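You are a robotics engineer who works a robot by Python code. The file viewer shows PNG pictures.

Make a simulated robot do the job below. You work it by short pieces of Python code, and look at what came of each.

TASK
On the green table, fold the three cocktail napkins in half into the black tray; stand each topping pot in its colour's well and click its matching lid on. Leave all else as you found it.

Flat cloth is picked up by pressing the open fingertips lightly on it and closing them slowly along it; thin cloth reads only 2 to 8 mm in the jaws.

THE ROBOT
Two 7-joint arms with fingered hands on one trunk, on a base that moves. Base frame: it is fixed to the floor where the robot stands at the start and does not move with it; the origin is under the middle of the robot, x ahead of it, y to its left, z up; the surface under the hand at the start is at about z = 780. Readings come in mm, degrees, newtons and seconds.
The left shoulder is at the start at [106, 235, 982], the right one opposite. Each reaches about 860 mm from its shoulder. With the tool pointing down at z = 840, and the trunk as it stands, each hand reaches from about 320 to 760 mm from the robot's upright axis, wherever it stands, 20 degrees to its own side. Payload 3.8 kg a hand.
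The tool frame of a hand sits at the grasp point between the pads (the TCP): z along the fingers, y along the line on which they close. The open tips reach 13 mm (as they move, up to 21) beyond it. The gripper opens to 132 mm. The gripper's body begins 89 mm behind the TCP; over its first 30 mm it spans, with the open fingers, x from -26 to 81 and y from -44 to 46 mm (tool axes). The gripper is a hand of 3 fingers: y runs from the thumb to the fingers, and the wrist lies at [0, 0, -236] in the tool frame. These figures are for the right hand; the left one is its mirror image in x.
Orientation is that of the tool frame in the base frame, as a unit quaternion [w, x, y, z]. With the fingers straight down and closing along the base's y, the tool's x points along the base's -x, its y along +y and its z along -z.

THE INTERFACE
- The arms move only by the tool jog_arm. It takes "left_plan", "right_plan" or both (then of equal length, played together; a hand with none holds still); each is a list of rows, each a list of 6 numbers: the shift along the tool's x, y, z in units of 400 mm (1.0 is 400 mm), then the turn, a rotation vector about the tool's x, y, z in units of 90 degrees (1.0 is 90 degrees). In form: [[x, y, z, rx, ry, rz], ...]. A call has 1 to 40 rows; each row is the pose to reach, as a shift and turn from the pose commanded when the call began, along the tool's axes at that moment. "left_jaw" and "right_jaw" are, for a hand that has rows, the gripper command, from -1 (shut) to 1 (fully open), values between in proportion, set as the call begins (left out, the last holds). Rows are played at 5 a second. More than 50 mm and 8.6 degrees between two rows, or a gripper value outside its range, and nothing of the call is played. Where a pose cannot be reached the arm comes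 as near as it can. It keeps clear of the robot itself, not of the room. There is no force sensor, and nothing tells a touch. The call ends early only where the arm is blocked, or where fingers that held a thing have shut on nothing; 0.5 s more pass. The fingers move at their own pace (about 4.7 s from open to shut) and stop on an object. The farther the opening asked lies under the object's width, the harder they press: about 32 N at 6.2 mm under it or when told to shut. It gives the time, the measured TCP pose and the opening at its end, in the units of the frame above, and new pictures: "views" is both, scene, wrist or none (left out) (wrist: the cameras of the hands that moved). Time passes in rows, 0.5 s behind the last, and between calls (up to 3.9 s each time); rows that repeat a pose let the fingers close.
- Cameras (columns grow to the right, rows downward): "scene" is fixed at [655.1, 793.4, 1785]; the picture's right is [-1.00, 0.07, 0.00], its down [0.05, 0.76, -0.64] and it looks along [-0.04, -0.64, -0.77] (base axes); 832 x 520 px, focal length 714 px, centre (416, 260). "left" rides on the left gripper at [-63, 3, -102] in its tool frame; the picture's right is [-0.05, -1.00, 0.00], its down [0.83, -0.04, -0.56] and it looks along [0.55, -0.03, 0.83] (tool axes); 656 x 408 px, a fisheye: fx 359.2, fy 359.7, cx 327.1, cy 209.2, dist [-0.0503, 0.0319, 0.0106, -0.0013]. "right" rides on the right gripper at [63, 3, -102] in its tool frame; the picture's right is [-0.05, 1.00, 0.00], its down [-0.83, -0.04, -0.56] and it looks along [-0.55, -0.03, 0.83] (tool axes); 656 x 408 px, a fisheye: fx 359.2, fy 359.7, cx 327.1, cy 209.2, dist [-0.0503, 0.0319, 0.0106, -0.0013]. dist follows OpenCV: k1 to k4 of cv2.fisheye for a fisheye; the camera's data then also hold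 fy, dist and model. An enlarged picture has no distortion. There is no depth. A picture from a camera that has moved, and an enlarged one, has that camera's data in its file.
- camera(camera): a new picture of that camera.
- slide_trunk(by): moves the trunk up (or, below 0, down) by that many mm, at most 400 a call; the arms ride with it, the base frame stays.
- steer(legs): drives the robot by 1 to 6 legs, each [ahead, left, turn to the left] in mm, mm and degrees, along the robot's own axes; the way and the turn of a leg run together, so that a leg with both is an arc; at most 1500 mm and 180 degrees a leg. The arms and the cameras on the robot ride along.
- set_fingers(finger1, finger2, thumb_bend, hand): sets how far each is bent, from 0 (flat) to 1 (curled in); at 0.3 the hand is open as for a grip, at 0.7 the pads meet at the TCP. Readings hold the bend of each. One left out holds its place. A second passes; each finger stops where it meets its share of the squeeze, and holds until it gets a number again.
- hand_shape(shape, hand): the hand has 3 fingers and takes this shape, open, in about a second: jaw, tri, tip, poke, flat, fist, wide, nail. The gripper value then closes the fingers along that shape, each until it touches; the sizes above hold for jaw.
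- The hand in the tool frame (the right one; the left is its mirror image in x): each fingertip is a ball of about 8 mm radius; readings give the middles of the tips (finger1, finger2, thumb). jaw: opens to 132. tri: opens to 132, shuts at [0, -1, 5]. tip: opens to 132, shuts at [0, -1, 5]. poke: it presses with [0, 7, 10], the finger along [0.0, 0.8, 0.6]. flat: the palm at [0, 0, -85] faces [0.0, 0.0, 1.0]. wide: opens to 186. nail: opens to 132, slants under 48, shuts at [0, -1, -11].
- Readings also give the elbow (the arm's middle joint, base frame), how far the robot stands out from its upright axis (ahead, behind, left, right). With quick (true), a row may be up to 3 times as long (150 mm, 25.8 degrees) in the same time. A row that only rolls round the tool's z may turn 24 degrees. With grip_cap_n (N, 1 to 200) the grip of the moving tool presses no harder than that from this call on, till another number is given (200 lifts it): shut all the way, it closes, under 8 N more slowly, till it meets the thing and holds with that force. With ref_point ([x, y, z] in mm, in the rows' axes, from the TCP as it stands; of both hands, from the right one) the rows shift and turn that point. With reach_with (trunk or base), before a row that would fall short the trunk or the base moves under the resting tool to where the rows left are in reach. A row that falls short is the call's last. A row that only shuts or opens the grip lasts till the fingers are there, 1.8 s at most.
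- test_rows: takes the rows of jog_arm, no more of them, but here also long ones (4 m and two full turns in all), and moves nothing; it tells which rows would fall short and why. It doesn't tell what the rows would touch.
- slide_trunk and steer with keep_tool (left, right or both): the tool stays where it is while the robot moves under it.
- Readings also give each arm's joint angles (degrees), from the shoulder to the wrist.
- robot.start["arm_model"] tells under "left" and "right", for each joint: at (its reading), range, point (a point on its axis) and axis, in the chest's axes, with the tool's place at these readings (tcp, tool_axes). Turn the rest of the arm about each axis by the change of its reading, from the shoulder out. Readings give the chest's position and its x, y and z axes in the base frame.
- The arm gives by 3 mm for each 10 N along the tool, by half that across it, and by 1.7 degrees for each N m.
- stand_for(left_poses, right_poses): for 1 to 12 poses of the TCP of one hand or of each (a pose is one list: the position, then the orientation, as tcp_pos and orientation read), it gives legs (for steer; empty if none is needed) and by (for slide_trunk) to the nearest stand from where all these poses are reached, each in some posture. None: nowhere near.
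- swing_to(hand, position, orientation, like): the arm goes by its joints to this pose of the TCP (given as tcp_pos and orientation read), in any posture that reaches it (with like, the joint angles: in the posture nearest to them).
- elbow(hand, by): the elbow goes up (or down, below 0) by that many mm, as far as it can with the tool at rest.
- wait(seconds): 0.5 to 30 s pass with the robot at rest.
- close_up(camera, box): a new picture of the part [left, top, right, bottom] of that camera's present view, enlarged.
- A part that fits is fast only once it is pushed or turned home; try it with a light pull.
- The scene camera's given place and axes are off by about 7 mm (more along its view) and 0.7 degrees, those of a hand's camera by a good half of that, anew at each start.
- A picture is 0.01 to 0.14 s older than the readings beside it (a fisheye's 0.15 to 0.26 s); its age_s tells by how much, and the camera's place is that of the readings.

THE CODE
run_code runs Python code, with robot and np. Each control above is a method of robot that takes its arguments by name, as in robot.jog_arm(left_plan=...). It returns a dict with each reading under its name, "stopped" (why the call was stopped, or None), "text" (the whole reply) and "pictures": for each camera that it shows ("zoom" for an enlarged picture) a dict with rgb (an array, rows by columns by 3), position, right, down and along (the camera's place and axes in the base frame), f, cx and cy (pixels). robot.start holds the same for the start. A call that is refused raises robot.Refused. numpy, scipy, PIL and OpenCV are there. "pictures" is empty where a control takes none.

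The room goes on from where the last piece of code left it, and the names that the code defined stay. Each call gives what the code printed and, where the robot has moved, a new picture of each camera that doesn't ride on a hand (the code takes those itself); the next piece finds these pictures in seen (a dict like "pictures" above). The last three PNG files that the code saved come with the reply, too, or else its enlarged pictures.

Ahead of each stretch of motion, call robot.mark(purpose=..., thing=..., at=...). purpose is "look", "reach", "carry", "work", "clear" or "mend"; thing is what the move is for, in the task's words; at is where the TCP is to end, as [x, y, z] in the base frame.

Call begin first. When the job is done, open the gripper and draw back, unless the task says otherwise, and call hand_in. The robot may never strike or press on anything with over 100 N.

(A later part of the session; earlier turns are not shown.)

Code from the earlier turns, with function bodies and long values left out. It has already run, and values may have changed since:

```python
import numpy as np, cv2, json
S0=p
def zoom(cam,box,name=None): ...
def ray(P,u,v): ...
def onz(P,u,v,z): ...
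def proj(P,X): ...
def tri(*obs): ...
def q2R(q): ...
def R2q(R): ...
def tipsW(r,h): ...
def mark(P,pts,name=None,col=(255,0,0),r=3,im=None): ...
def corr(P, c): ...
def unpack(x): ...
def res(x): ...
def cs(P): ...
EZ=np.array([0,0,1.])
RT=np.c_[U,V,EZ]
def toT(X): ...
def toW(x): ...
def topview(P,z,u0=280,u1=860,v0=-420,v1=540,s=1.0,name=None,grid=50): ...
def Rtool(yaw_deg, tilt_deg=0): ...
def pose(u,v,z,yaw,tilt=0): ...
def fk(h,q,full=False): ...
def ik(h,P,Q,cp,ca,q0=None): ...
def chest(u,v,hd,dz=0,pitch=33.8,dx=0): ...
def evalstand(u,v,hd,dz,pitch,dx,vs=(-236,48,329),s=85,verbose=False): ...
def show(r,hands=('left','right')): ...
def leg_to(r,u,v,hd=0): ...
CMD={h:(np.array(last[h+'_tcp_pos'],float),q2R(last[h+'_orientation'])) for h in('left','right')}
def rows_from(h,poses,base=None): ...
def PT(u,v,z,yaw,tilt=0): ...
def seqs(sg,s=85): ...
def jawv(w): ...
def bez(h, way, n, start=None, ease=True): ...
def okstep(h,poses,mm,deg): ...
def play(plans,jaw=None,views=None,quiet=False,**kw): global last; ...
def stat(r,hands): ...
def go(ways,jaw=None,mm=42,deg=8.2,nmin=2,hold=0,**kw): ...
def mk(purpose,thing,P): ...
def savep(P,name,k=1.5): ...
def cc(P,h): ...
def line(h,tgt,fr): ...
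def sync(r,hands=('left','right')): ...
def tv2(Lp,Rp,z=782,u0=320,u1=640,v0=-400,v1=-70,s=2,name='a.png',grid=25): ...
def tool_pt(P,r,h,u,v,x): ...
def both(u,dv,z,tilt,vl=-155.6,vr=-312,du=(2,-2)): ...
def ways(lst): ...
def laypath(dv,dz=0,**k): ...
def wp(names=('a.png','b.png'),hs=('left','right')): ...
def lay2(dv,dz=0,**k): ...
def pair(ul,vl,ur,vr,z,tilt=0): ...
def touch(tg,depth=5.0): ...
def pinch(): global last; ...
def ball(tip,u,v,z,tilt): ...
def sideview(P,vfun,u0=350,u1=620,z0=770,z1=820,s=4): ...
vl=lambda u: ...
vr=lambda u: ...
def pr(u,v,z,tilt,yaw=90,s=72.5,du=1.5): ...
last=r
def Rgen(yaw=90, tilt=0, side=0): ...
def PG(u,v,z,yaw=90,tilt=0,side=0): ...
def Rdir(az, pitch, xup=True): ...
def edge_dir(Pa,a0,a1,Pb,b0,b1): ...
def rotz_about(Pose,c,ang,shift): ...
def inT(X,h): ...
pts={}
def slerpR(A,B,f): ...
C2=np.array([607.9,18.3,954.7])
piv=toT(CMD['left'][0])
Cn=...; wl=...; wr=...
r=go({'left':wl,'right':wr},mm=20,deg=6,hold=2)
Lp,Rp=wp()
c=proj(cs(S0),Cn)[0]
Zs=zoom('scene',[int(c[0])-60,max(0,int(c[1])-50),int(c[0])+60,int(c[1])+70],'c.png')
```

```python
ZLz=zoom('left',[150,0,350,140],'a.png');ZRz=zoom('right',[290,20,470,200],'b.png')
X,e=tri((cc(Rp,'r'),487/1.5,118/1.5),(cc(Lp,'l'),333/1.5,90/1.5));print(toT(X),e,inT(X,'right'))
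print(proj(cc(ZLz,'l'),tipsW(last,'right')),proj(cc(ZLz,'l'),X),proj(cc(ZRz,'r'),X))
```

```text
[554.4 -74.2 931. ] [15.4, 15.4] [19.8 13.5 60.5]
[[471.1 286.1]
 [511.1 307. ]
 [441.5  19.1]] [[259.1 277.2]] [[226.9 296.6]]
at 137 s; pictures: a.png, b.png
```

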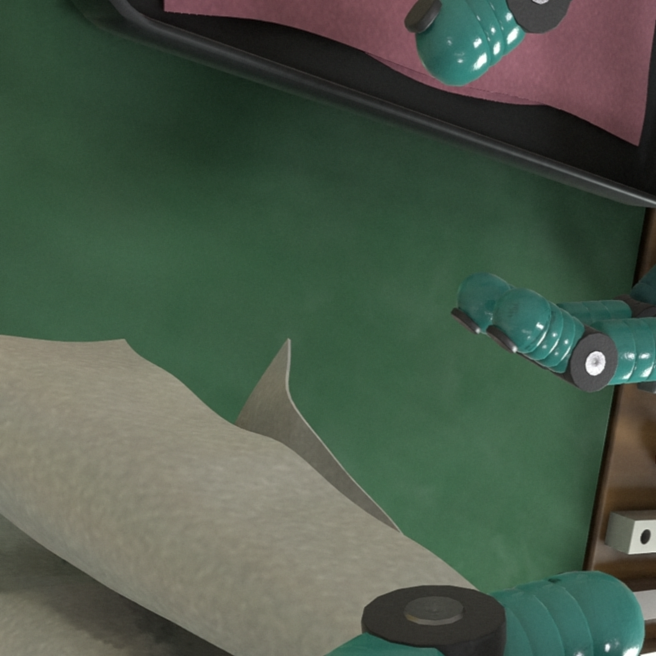

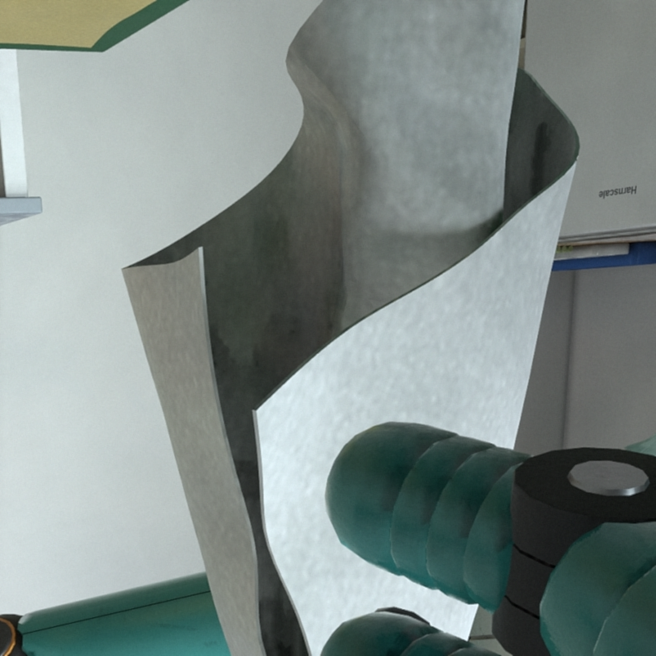

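```python
A=cc(ZRz,'r');B=cc(ZLz,'l')
for nm,a,b in [('C2',(256,410),(289,339)),('C4',(202,247),(124,339)),('kink',(262,520),(288,392))]:
    X,e=tri((A,*a),(B,*b));pts[nm]=X;print(nm,toT(X),e,inT(X,'right'))
e1=edge_dir(A,(256,410),(262,520),B,(289,339),(288,392));e2=edge_dir(A,(256,410),(345,330),B,(289,339),(238,420))
Rr=RT.T@CMD['right'][1]
n=np.cross(e1,e2);n/=np.linalg.norm(n);print(np.round([e1,e2,n],2).tolist(),np.round([Rr.T@e1,Rr.T@e2,Rr.T@n],2).tolist(),np.degrees(np.arccos(e1@e2)))
# right fingertips as seen by the left camera
for i,uv in enumerate([(486,300),(523,317),(447,55)]):
    o,d=ray(B,*uv);T_=tipsW(last,'right')[i];print(i,Rr.T@toT(o+d*((T_-o)@d)-T_))
```

```text
C2 [544.5 -70.7 949. ] [3.1, 3.1] [ 0.4 21.  62.9]
C4 [537.6 -40.7 922.6] [2.9, 2.9] [18.1 14.6 98.8]
kink [535.3 -57.8 969.8] [4.1, 4.1] [-23.7  23.9  72.5]
[[-0.31, 0.47, 0.82], [0.85, -0.3, 0.43], [0.45, 0.84, -0.31]] [[-0.94, 0.08, 0.33], [-0.25, -0.65, -0.72], [0.16, -0.76, 0.63]] 92.75343984874928
0 [-2.4  4.  -2.7]
1 [-1.9  2.8 -2.1]
2 [-0.5  6.6  0.6]
at 137 s; pictures: none, as the robot has not moved
```

```python
B2=dict(B);B2['position']=B['position']-CMD['right'][1]@np.array([-1.6,4.5,-1.4])
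X,e=tri((A,256,410),(B2,289,339));print(toT(X),e,inT(X,'right'))
e2=-e2 if e2[2]>0 else e2
offs=np.array(last['right_tcp_pos'])-CMD['right'][0]
Gp=X+toW(e1*15+e2*12)
RR4=Rdir(130,15,False);G=Gp-RR4[:,2]*4-offs
t=robot.test_rows(right_plan=rows_from('right',[(G-RR4[:,2]*35,RR4),(G,RR4)]));print(t['text'])
if t['text'].startswith('every'):
    r=go({'right':[(G-RR4[:,2]*35,RR4)]},mm=12,deg=5,views='wrist')
    ZRz=zoom('right',[240,80,420,260],'b.png');ZLz=zoom('left',[150,0,350,140],'a.png')
    print(proj(cc(ZRz,'r'),[X,Gp]),toT(r['right_elbow']))
```

```text
[546.2 -69.1 948.1] [0.7, 0.7] [ 1.1 18.8 63.9]
every row is in reach
right fingertips at the last pose, as now bent (base frame): [[439.0, -270.0, 944.0], [437.0, -264.0, 967.0], [497.0, -250.0, 956.0]]
t138.1 right T [555.4 -86.7 966. ] err [ 1.5  1.2 -0.3] ang [-0.1  0.   0. ] w 43.1 tips [[12.0, 29.3, 5.2], [-11.5, 30.3, 4.3], [-0.6, -31.1, 3.8]] q [73.1, 40.8, -20.2, 81.3, 130.7, -103.5, -159.2]
[[284.8 209.1]
 [330.5 250.1]] [ 450.1 -388.2  927. ]
at 138 s; pictures: scene, b.png, a.png
```

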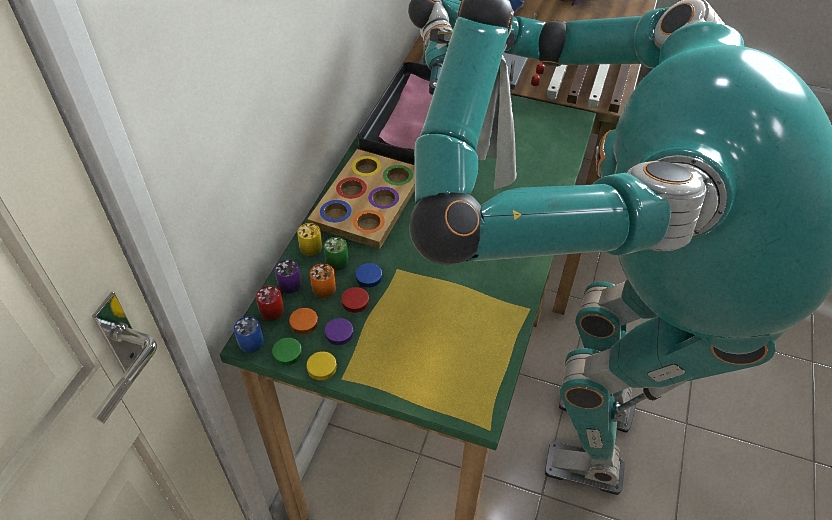

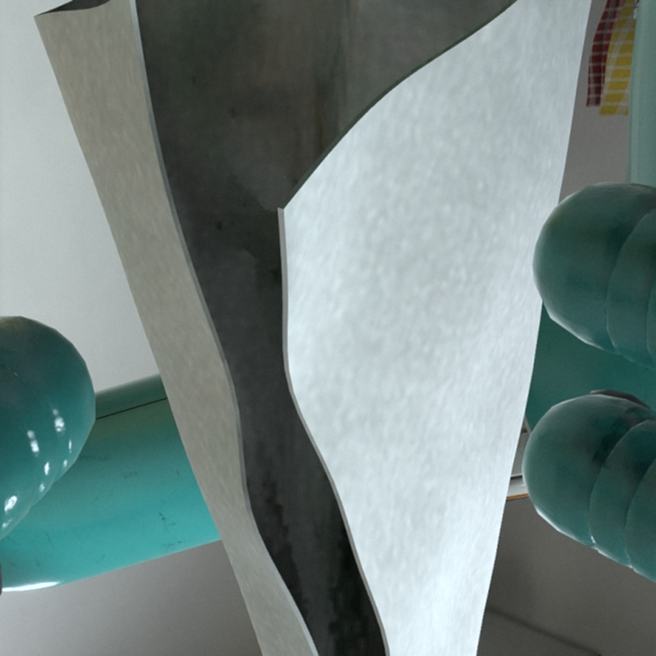

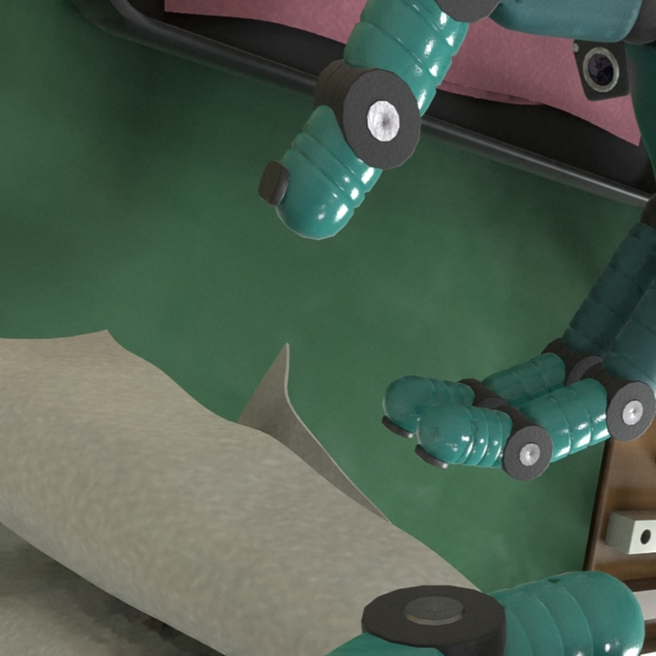

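```python
r=go({'right':[(G-RR4[:,2]*1,RR4)]},mm=10)
r=play({'right':[CMD['right']]*8},jaw=0)
if r['stopped']: sync(r,['right'])
ZRz=zoom('right',[240,80,420,260],'b.png');ZLz=zoom('left',[150,0,350,140],'a.png')
```

```text
t139.6 right T [534.2 -61.8 957.1] err [ 1.4  1.  -0.4] ang [-0. -0. -0.] w 43.1 tips [[12.0, 29.3, 5.2], [-11.5, 30.3, 4.3], [-0.6, -31.1, 3.8]] q [70.9, 39.7, -21.8, 87.3, 129.5, -98.6, -157.4]
t143.6 right T [534.1 -61.8 957.1] err [ 1.3  0.9 -0.4] ang [-0.   0.  -0.1] w 0.0 tips [[11.9, 1.3, 4.7], [-11.9, 2.7, 4.8], [-0.3, -1.2, 4.7]] q [70.9, 39.7, -21.8, 87.3, 129.5, -98.6, -157.4]
at 144 s; pictures: scene, b.png, a.png
```

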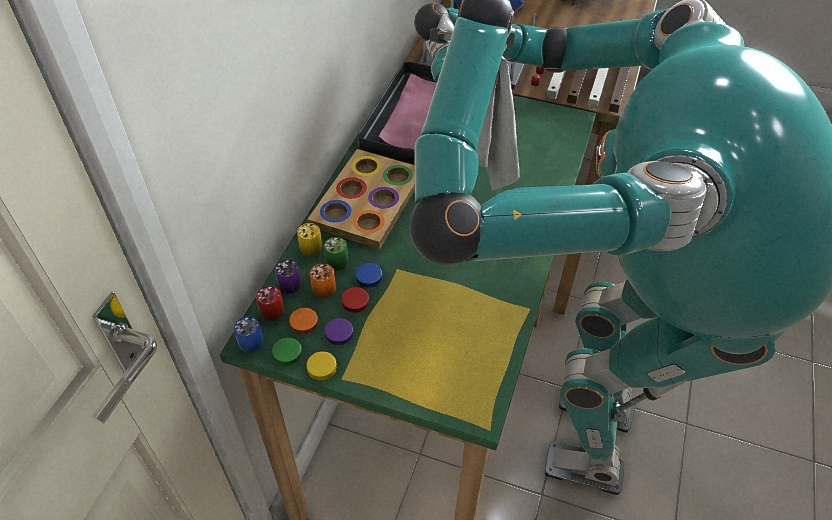

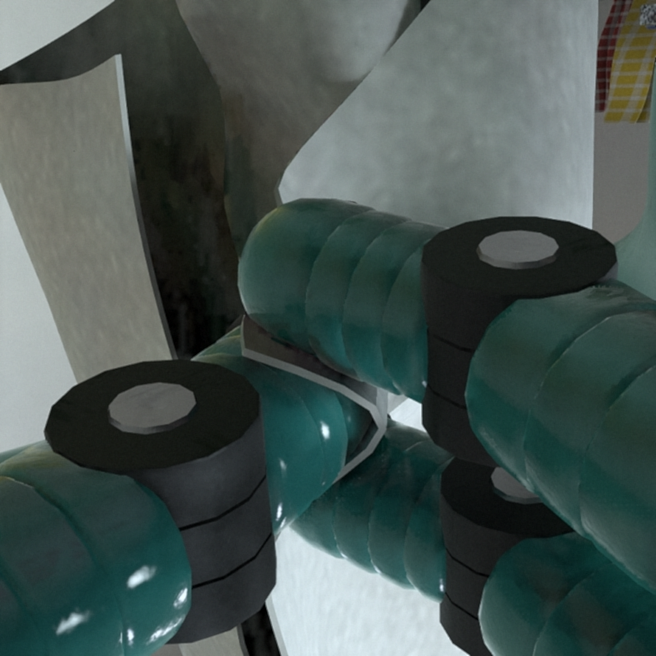

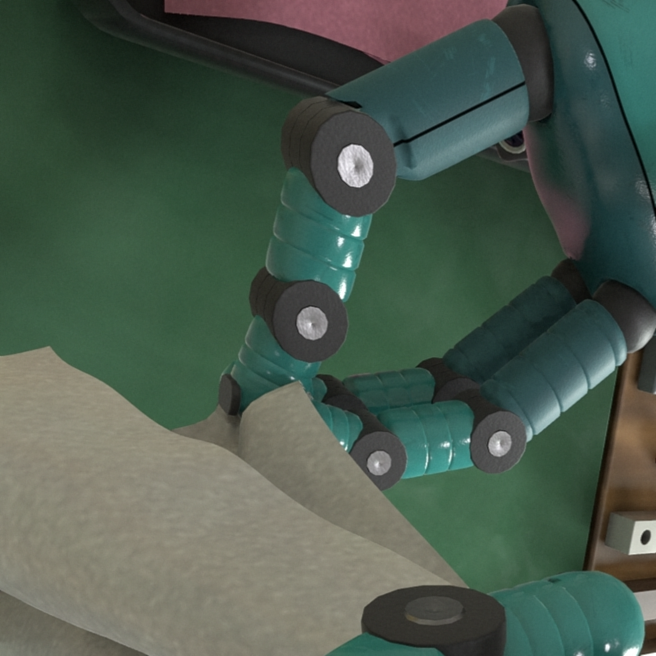

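```python
RF=Rtool(90,35)
wl=[(toW([540,-30,1100]),slerpR(CMD['left'][1],RF,.5)),(toW([575,-65,1075]),RF)]
wr=[(toW([555,-160,1010]),slerpR(CMD['right'][1],RF,.5)),(toW([575,-253,1075]),RF)]
pl={h:bez(h,w,20) for h,w in (('left',wl),('right',wr))}
print([round(float(np.linalg.norm(a[0]-b[0]))) for a,b in zip(pl['left'],pl['right'])],okstep('right',pl['right'],45,8.4),okstep('left',pl['left'],45,8.4))
t=robot.test_rows(left_plan=rows_from('left',pl['left']),right_plan=rows_from('right',pl['right']));print(t['text'])
if t['text'].startswith('every'):
    mk('mend','white cocktail napkin',wr[-1][0])
    r=play({h:p+[p[-1]]*2 for h,p in pl.items()});print(toT(r['left_elbow']),toT(r['right_elbow']))
    Lp,Rp=wp()
```

```text
[163, 161, 159, 158, 156, 155, 155, 155, 157, 159, 162, 164, 167, 170, 174, 177, 180, 183, 186, 188] True True
every row is in reach
left fingertips at the last pose, as now bent (base frame): [[510.0, -271.0, 1069.0], [500.0, -293.0, 1067.0], [507.0, -283.0, 1073.0]]
right fingertips at the last pose, as now bent (base frame): [[431.0, -467.0, 1069.0], [439.0, -445.0, 1069.0], [437.0, -457.0, 1072.0]]
t149.5 left T [ 574.8  -65.2 1073.8] err [-0.2 -0.2 -1.2] ang [-0.1 -0.5 -0.1] w 0.0 tips [[-12.3, 4.1, 5.0], [12.0, 3.8, 6.1], [-0.3, -0.4, 1.0]] q [139.8, 38.6, -71.4, 110.2, 84.0, -98.6, -78.8]
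t149.5 right T [ 576.6 -252.  1074.7] err [ 1.6  1.  -0.3] ang [-0.   0.2  0.2] w 0.0 tips [[11.7, 0.4, 5.4], [-11.9, 2.7, 4.8], [0.8, -0.2, 2.3]] q [98.1, 83.3, -28.1, 132.7, 87.6, -103.5, -109.4]
[ 485.4  230.7 1248. ] [ 380.2 -516.3 1142.1]
at 150 s; pictures: scene, a.png, b.png
```

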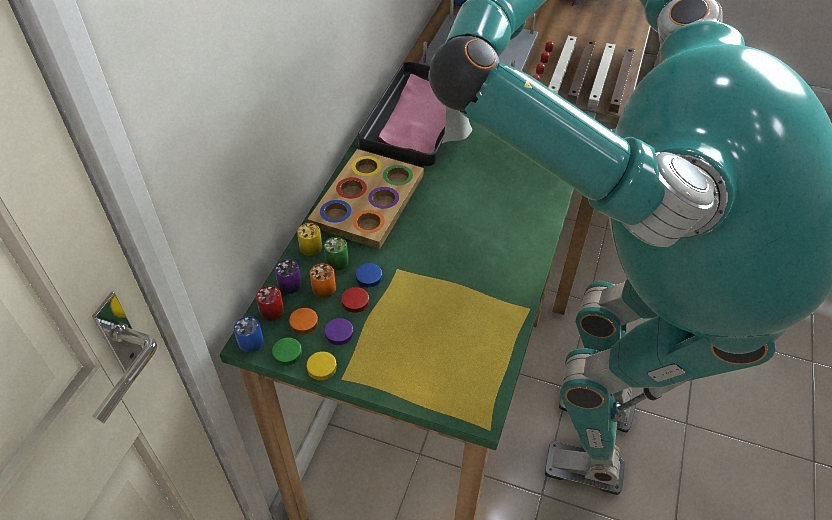

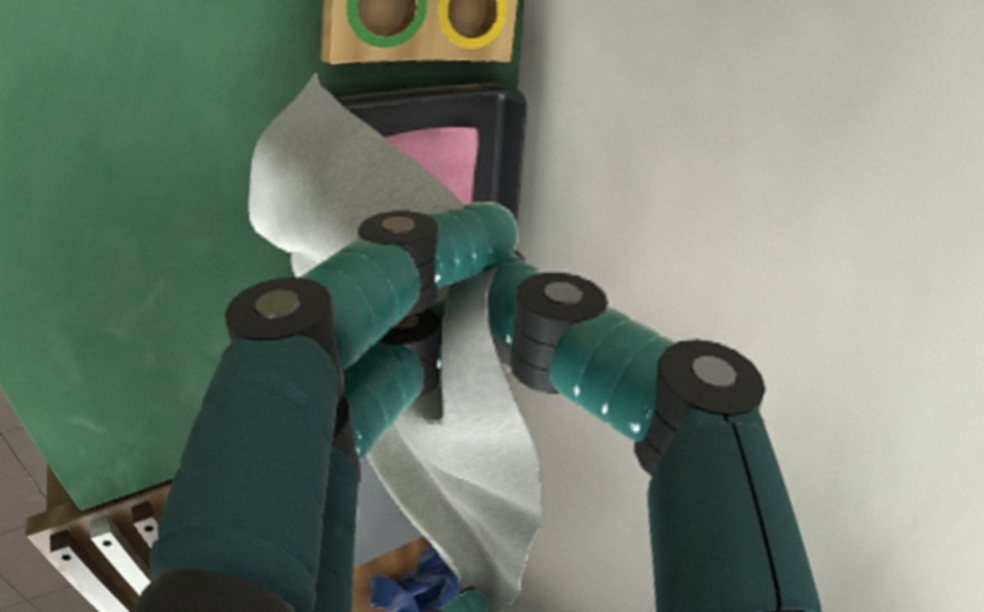

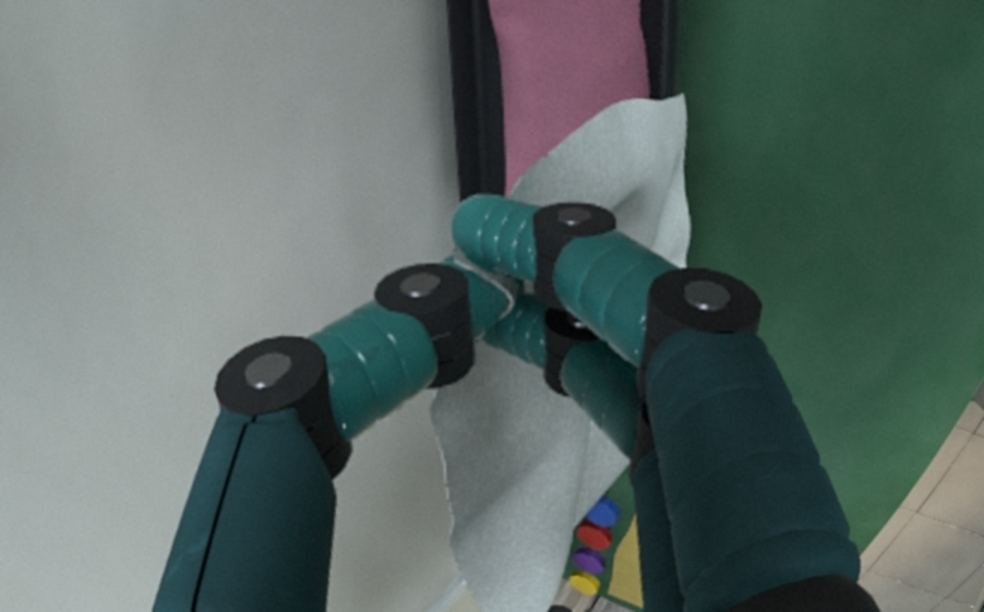

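```python
mk('carry','white cocktail napkin',pr(735,-229,1072,35,s=102,du=0)['right'][0])
w=ways([pr(650,-200,1080,35,s=99,du=0),pr(735,-229,1072,35,s=102,du=0)])
t=robot.test_rows(left_plan=rows_from('left',w['left']+[pr(750,-229,1030,30,s=102)['left'],pr(640,-229,910,10,s=102)['left'],pr(750,-229,806,12,s=102)['left']]),right_plan=rows_from('right',w['right']+[pr(750,-229,1030,30,s=102)['right'],pr(640,-229,910,10,s=102)['right'],pr(750,-229,806,12,s=102)['right']]));print(t['text'])
r=go(w,mm=20,hold=2);print(toT(r['left_elbow']),toT(r['right_elbow']))
```

```text
every row is in reach
left fingertips at the last pose, as now bent (base frame): [[646.0, -396.0, 800.0], [637.0, -418.0, 799.0], [644.0, -408.0, 804.0]]
right fingertips at the last pose, as now bent (base frame): [[559.0, -606.0, 800.0], [567.0, -583.0, 800.0], [565.0, -595.0, 802.0]]
t153.8 left T [ 734.2 -127.2 1071.4] err [-0.8 -0.2 -0.6] ang [-0.  -0.2 -0.1] w 0.0 tips [[-12.3, 4.1, 5.0], [12.0, 3.8, 6.1], [-0.3, -0.4, 1.0]] q [137.9, 23.5, -77.2, 66.4, 76.8, -87.1, -107.0]
t153.8 right T [ 736.6 -329.8 1071. ] err [ 1.6  1.2 -1. ] ang [0.2 0.4 0.4] w 0.0 tips [[11.7, 0.4, 5.4], [-11.9, 2.7, 4.8], [0.8, -0.2, 2.3]] q [95.7, 77.3, -33.7, 98.8, 74.2, -93.7, -140.2]
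[ 492.7  149.2 1216. ] [ 407.2 -500.5 1116.1]
at 154 s; pictures: scene
```

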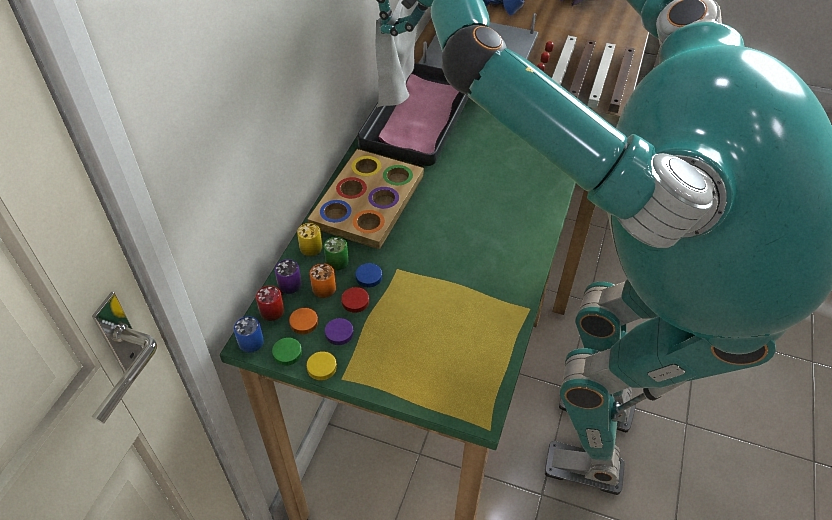

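```python
Lp,Rp=wp();Zs=zoom('scene',[330,0,520,180],'c.png');
```

```text
at 157 s; pictures: a.png, b.png, c.png
```

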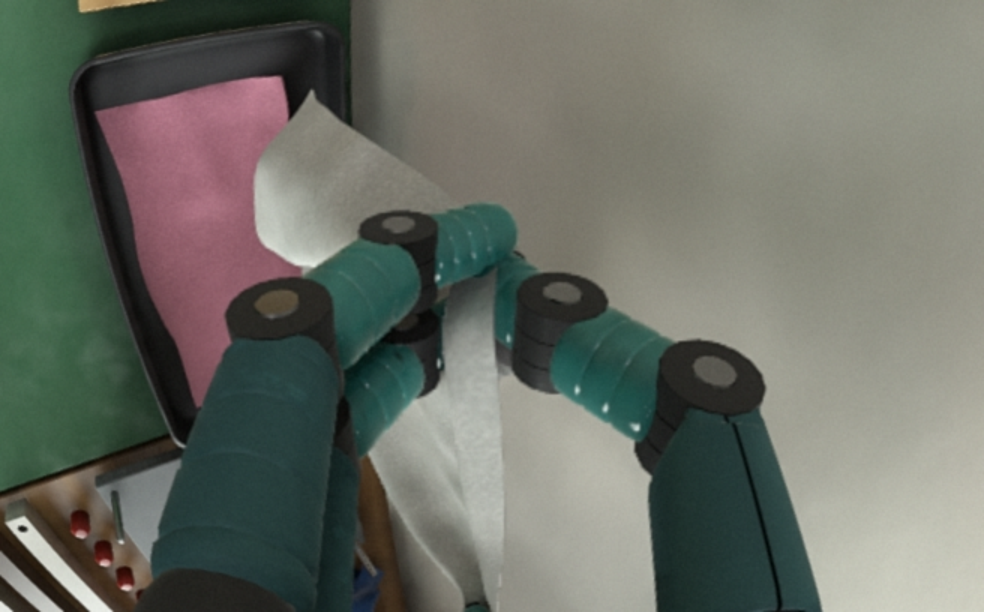

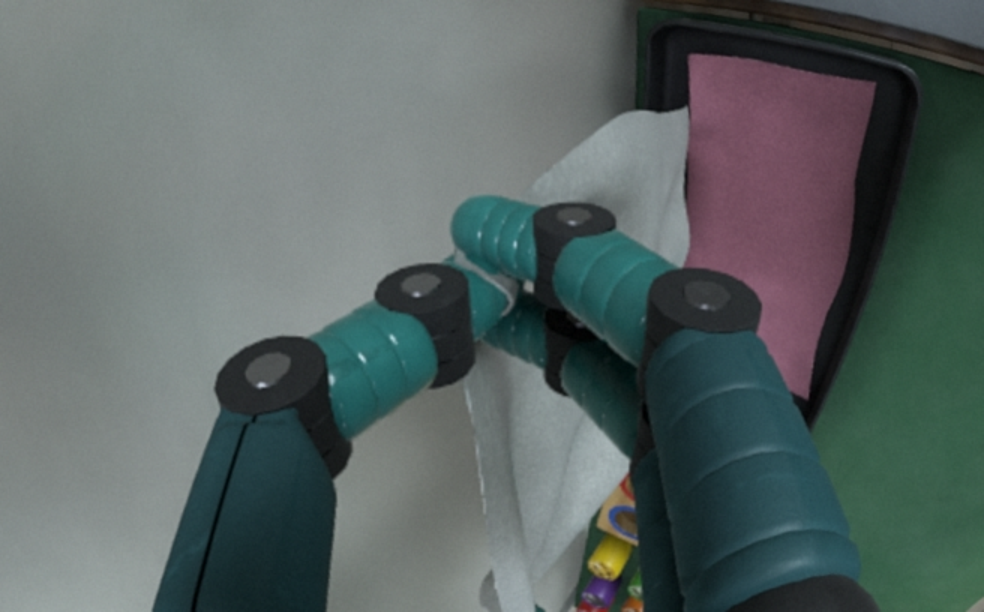

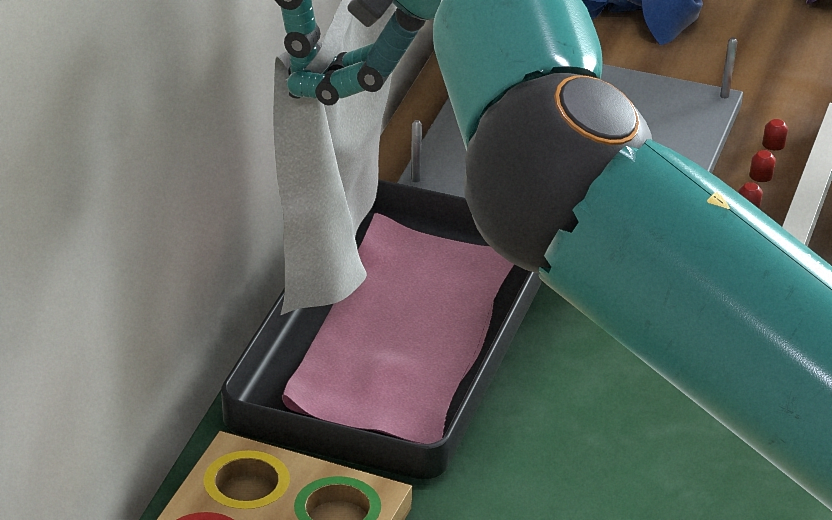

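```python
X,e=tri((cs(Zs),281,314),(cc(Lp,'l'),312/1.5,90/1.5));print('left corner',toT(X),e)
X,e=tri((cs(Zs),366,274),(cc(Lp,'l'),255/1.5,195/1.5));print('bulge',toT(X),e)
for z in (830,850,870): print(z,toT(onz(cc(Rp,'r'),689/1.5,106/1.5,z)),toT(onz(cc(Rp,'r'),690/1.5,245/1.5,z)),toT(onz(cc(Rp,'r'),635/1.5,112/1.5,z)))
zoom('scene',[360,0,450,110],'a.png');zoom('left',[140,40,380,408],'b.png');zoom('right',[270,40,500,408],'c.png');
```

```text
left corner [ 753.7 -111.3  877.9] [2.7, 2.7]
bulge [ 711.6 -160.7  888.2] [6.7, 6.7]
830 [ 757.8 -326.9  830. ] [ 748.3 -233.4  830. ] [ 793.4 -317.3  830. ]
850 [ 752.8 -330.9  850. ] [ 743.9 -243.1  850. ] [ 786.3 -321.8  850. ]
870 [ 747.8 -334.8  870. ] [ 739.5 -252.8  870. ] [ 779.1 -326.4  870. ]
at 157 s; pictures: a.png, b.png, c.png
```

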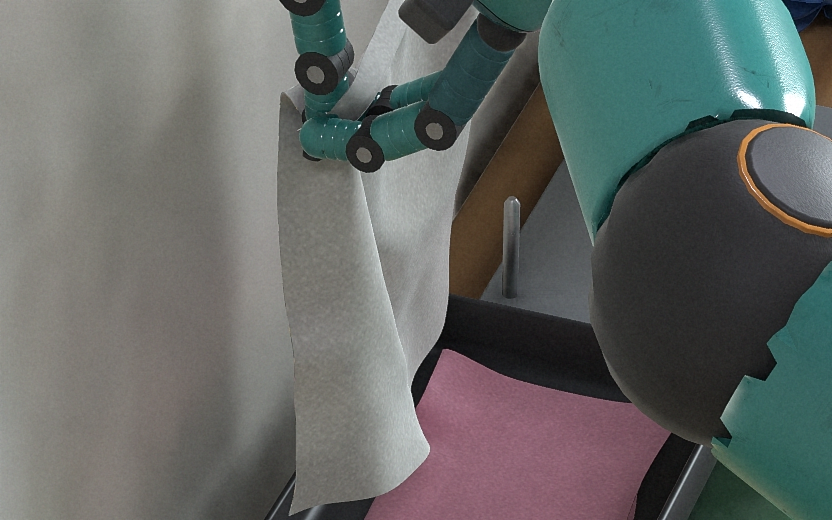

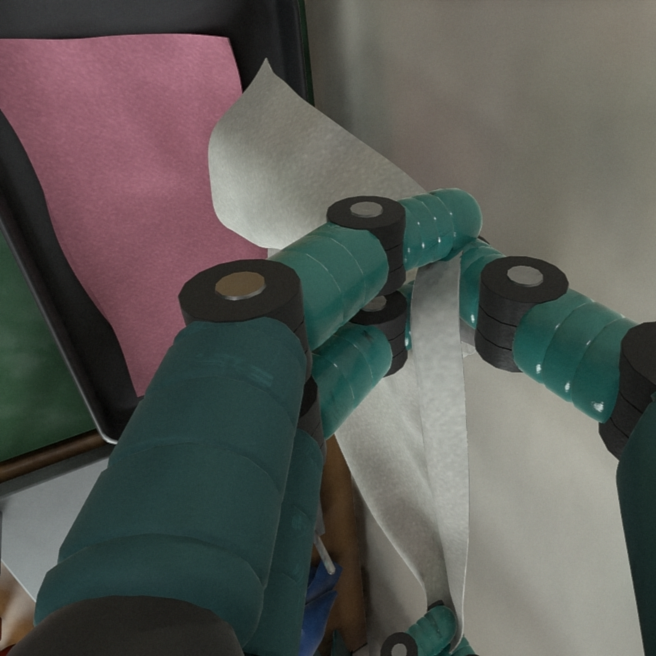

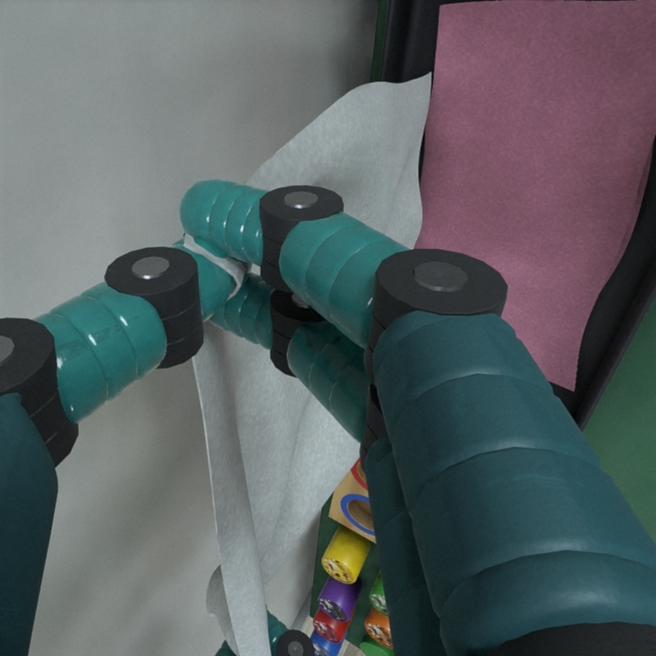

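```python
for tl in (5,12,18,24):
    w=ways([pr(640,-229,1045,tl,s=102,du=0),pr(640,-229,1000,min(tl,10),s=102,du=0),pr(700,-229,945,12,s=102,du=0),pr(750,-229,900,20,s=102,du=0),pr(700,-229,850,8,s=102,du=0),pr(652,-229,813,-5,s=102,du=0)])
    t=robot.test_rows(left_plan=rows_from('left',w['left']),right_plan=rows_from('right',w['right']));print(tl,t['text'].split('\nleft fing')[0][:400])
```

```text
5 every row is in reach
12 every row is in reach
18 every row is in reach
24 every row is in reach
at 157 s; pictures: scene
```

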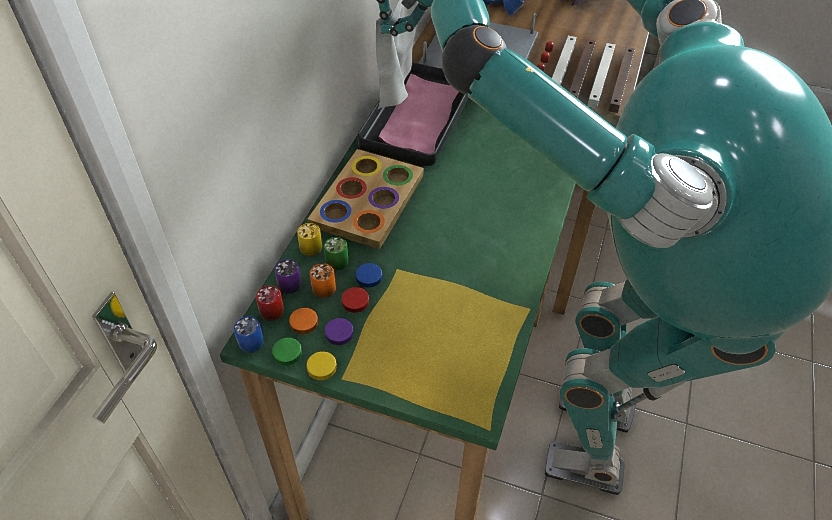

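```python
mk('carry','white cocktail napkin',pr(645,-229,1050,3,s=102,du=0)['right'][0])
r=go(ways([pr(645,-229,1052,3,s=102,du=0)]),mm=16,deg=4,hold=2);print(toT(r['left_elbow']),toT(r['right_elbow']))
```

```text
t159.4 left T [ 644.9 -126.9 1051.6] err [-0.1  0.1 -0.4] ang [-0.1 -0.2 -0.1] w 0.0 tips [[-12.3, 4.1, 5.0], [12.0, 3.8, 6.1], [-0.3, -0.4, 1.0]] q [136.2, 18.3, -68.9, 52.3, 99.0, -103.9, -114.3]
t159.4 right T [ 647.  -330.1 1051.2] err [ 2.   0.9 -0.8] ang [-0.2  0.2  0.2] w 0.0 tips [[11.7, 0.4, 5.4], [-11.9, 2.7, 4.8], [0.8, -0.2, 2.3]] q [111.7, 77.9, -53.5, 89.0, 99.2, -112.0, -139.7]
[ 491.4  123.7 1202.8] [ 413.6 -484.9 1161. ]
at 160 s; pictures: scene
```

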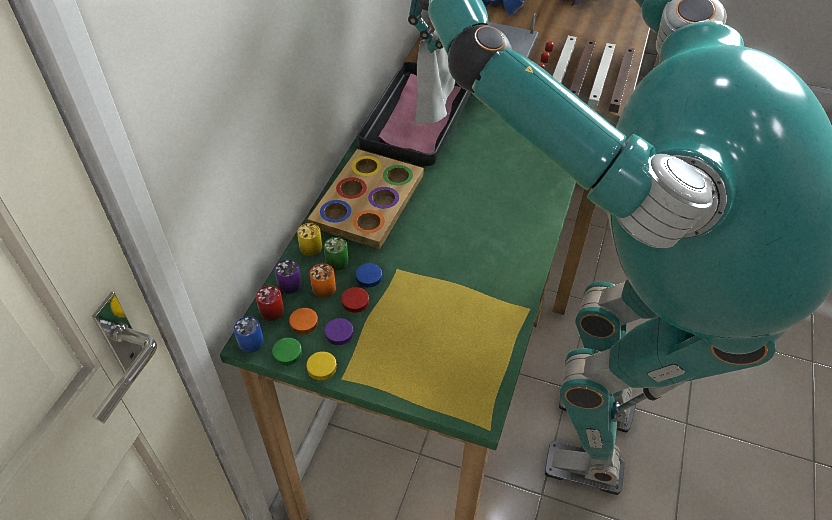

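```python
Lp,Rp=wp();Zs=zoom('scene',[350,10,510,170],'c.png');
```

```text
at 161 s; pictures: a.png, b.png, c.png
```

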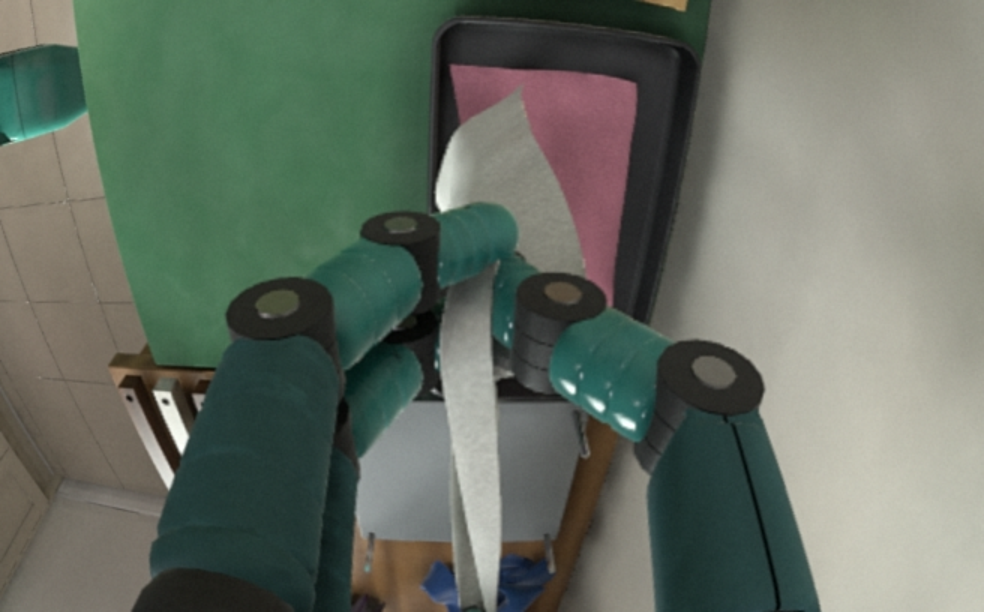

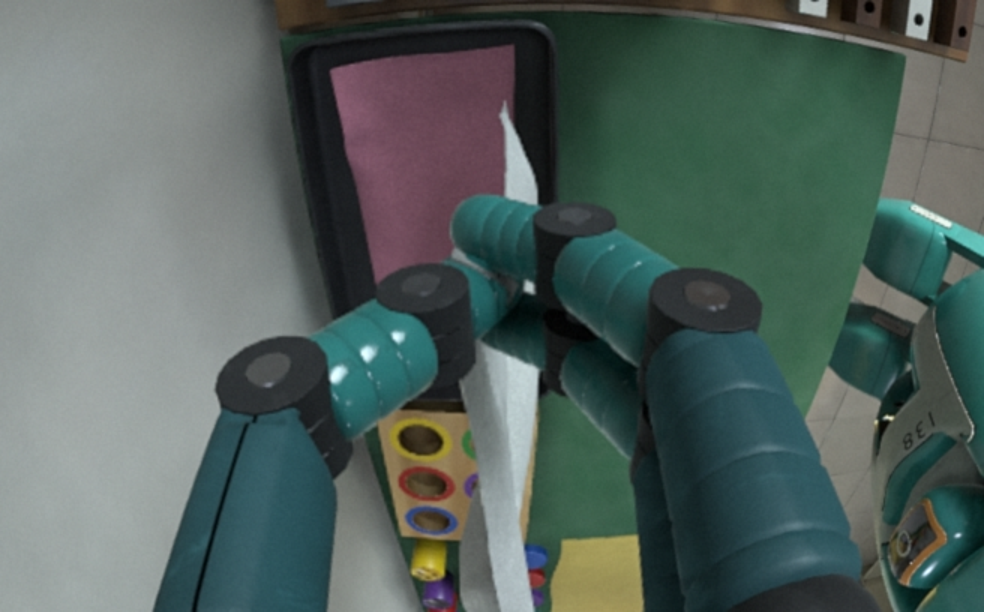

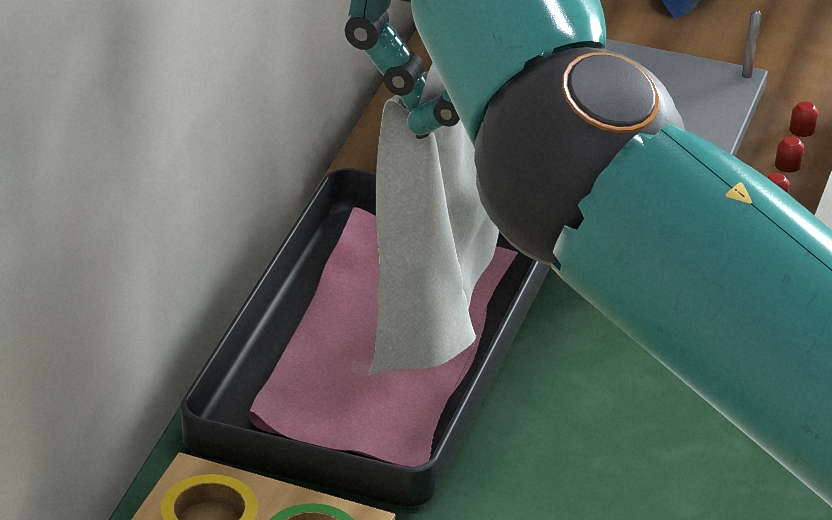

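```python
X,e=tri((cs(Zs),369,375),(cc(Lp,'l'),521/1.5,87/1.5));print('left corner',toT(X),e)
X,e=tri((cs(Zs),475,339),(cc(Lp,'l'),437/1.5,195/1.5));print('bulge',toT(X),e)
for z in (815,830,850): print(z,toT(onz(cc(Rp,'r'),505/1.5,100/1.5,z)))
X,e=tri((cc(Rp,'r'),505/1.5,100/1.5),(cc(Lp,'l'),432/1.5,393/1.5));print('right corner?',toT(X),e)
zoom('scene',[400,15,470,85],'a.png');zoom('left',[260,120,400,300],'b.png');zoom('right',[280,260,400,408],'c.png');
```

```text
left corner [ 671.8 -112.4  855.4] [1.6, 1.6]
bulge [ 625.3 -185.5  841.6] [2.8, 2.8]
815 [ 651.  -327.3  815. ]
830 [ 650.5 -330.1  830. ]
850 [ 649.8 -333.8  850. ]
right corner? [ 636.9 -334.2  856.4] [12.7, 12.7]
at 161 s; pictures: a.png, b.png, c.png
```

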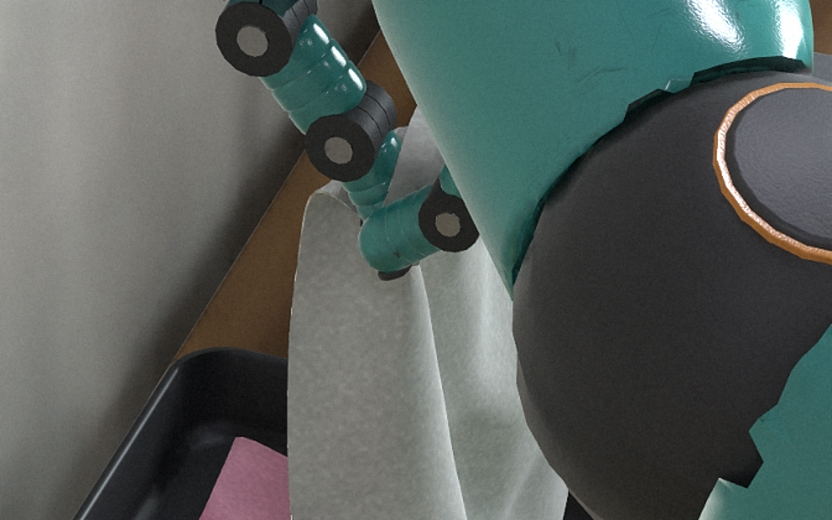

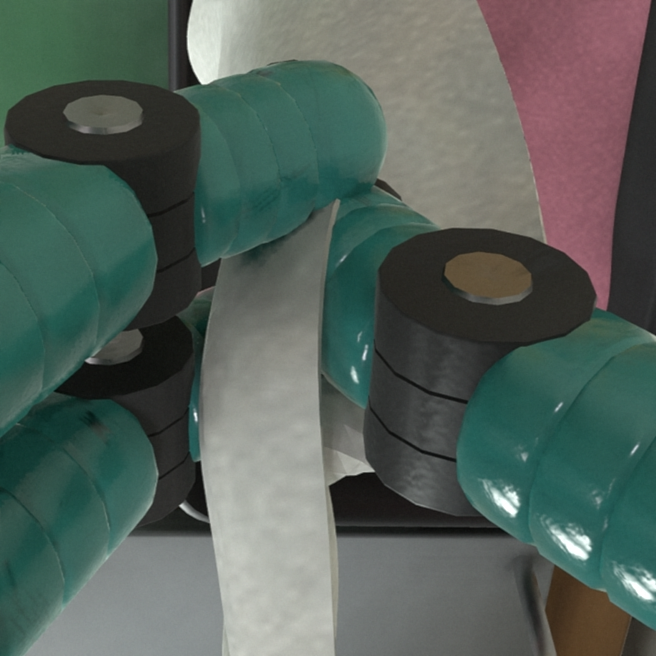

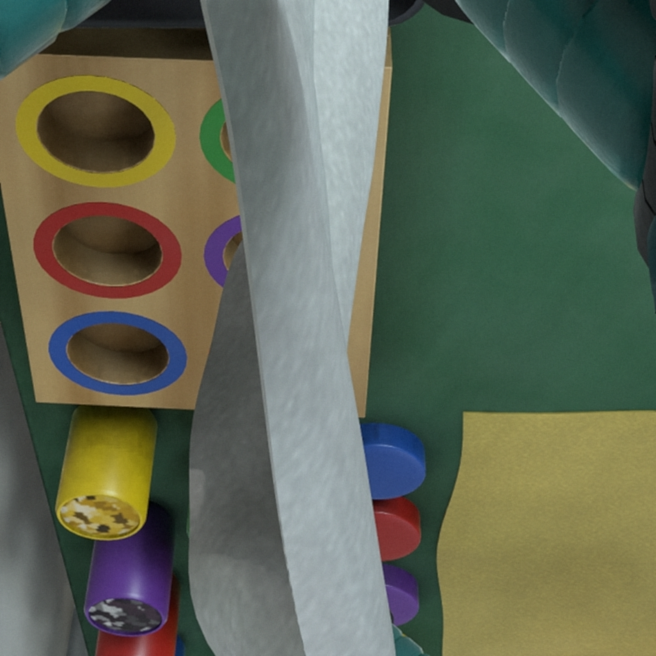

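```python
def pz(u,z,tilt,dl,vl=-128,sp=203,du=0):
    return {'left':PT(u+du,vl,z-dl,90,tilt),'right':PT(u-du-1.5,vl-np.sqrt(sp**2-dl**2),z,90,tilt)}
mk('work','white cocktail napkin',pz(762,905,18,22)['right'][0])
r=go(ways([pz(650,1022,3,28),pz(664,1000,4,28),pz(714,955,10,26),pz(762,908,18,22)]),mm=14,deg=4)
Lp,Rp=wp();Zs=zoom('scene',[340,20,500,180],'c.png');
```

```text
t165.1 left T [ 762.  -128.5  886.2] err [ 0.  -0.5  0.2] ang [-0.1 -0.3 -0.2] w 0.0 tips [[-12.3, 4.1, 5.0], [12.0, 3.8, 6.1], [-0.3, -0.4, 1.0]] q [121.6, 11.8, -77.5, 43.9, 78.9, -80.2, -120.9]
t165.1 right T [ 762.4 -328.8  907.1] err [ 1.9  1.  -0.9] ang [-0.2  0.1  0.3] w 0.0 tips [[11.7, 0.4, 5.4], [-11.9, 2.7, 4.8], [0.8, -0.2, 2.3]] q [97.7, 71.7, -59.6, 84.8, 80.7, -81.7, -144.2]
at 165 s; pictures: scene, a.png, b.png, c.png
```

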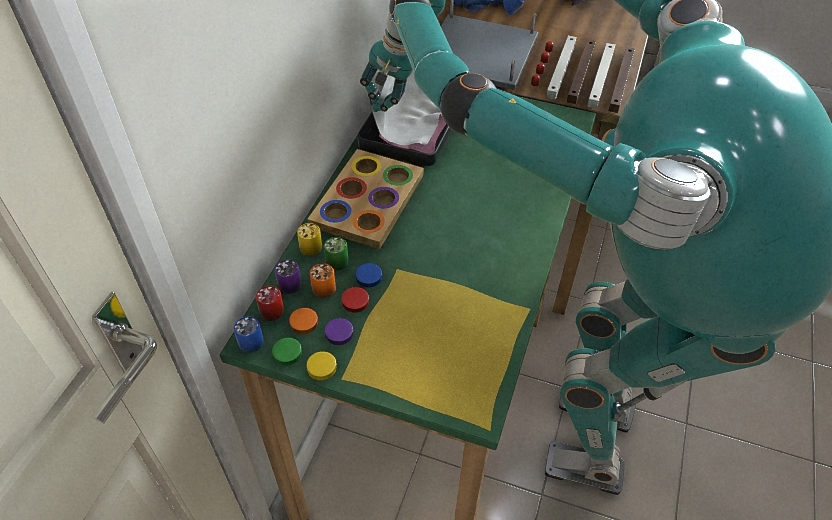

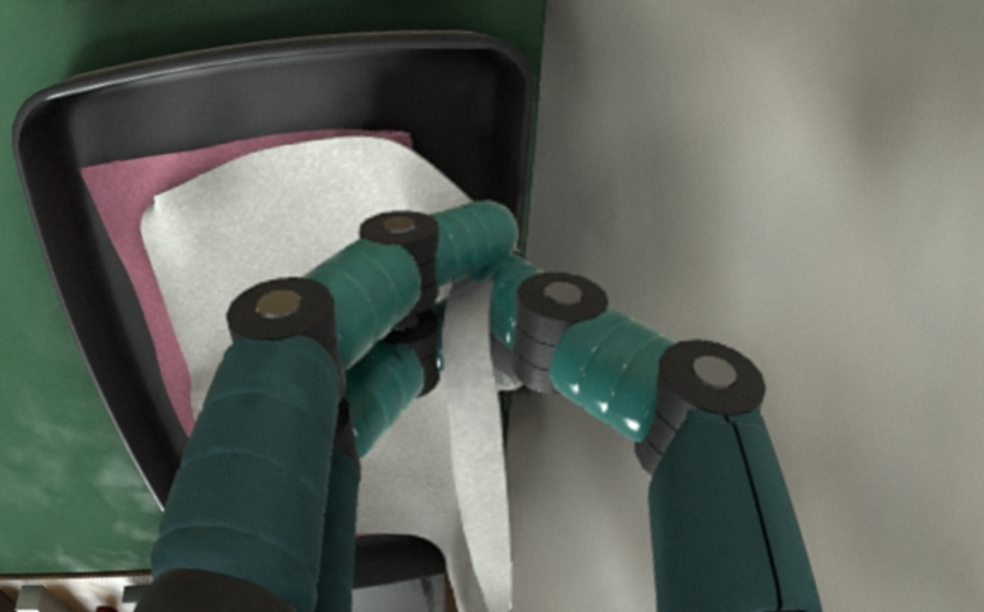

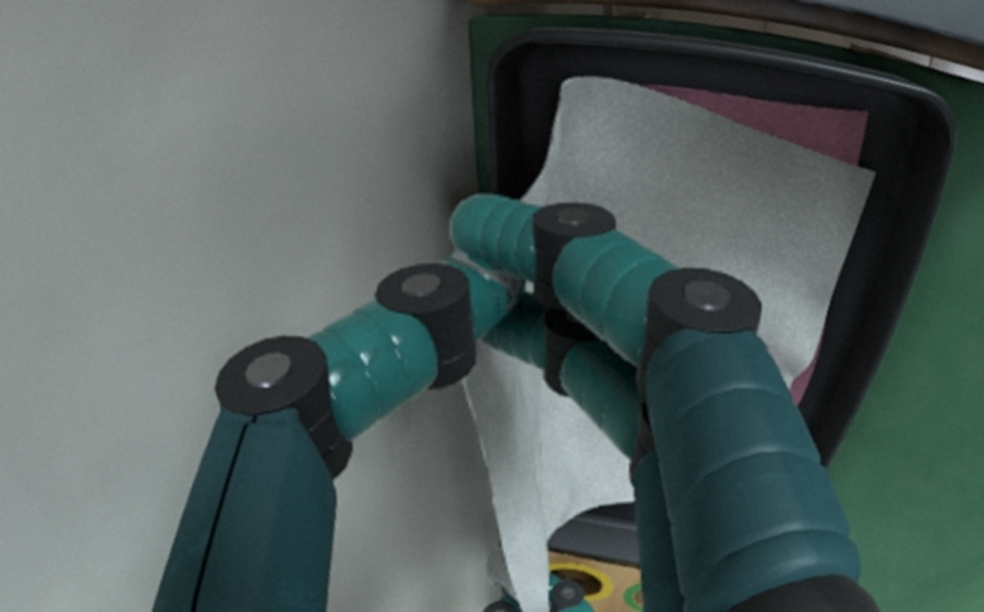

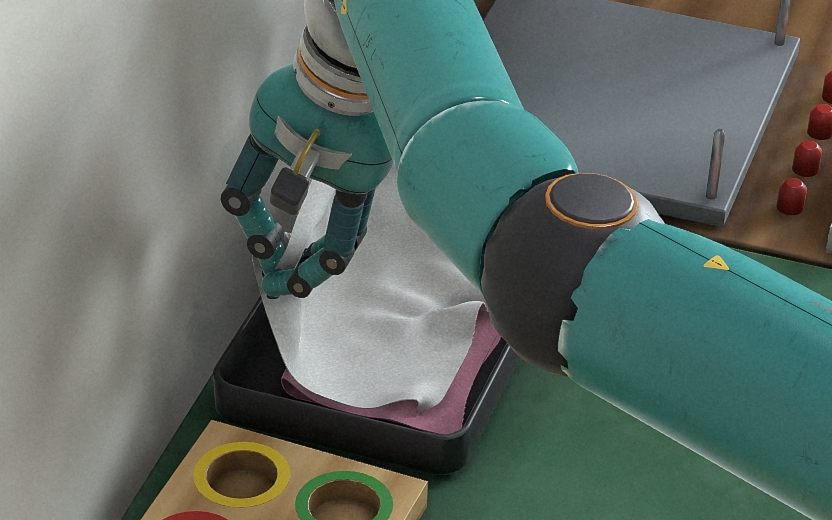

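```python
tv2(Lp,Rp,z=788,u0=590,u1=820,v0=-400,v1=-60,s=2,name='a.png',grid=20)
zoom('scene',[370,85,460,165],'b.png');zoom('left',[60,70,300,300],'c.png');
```

```text
at 165 s; pictures: a.png, b.png, c.png
```

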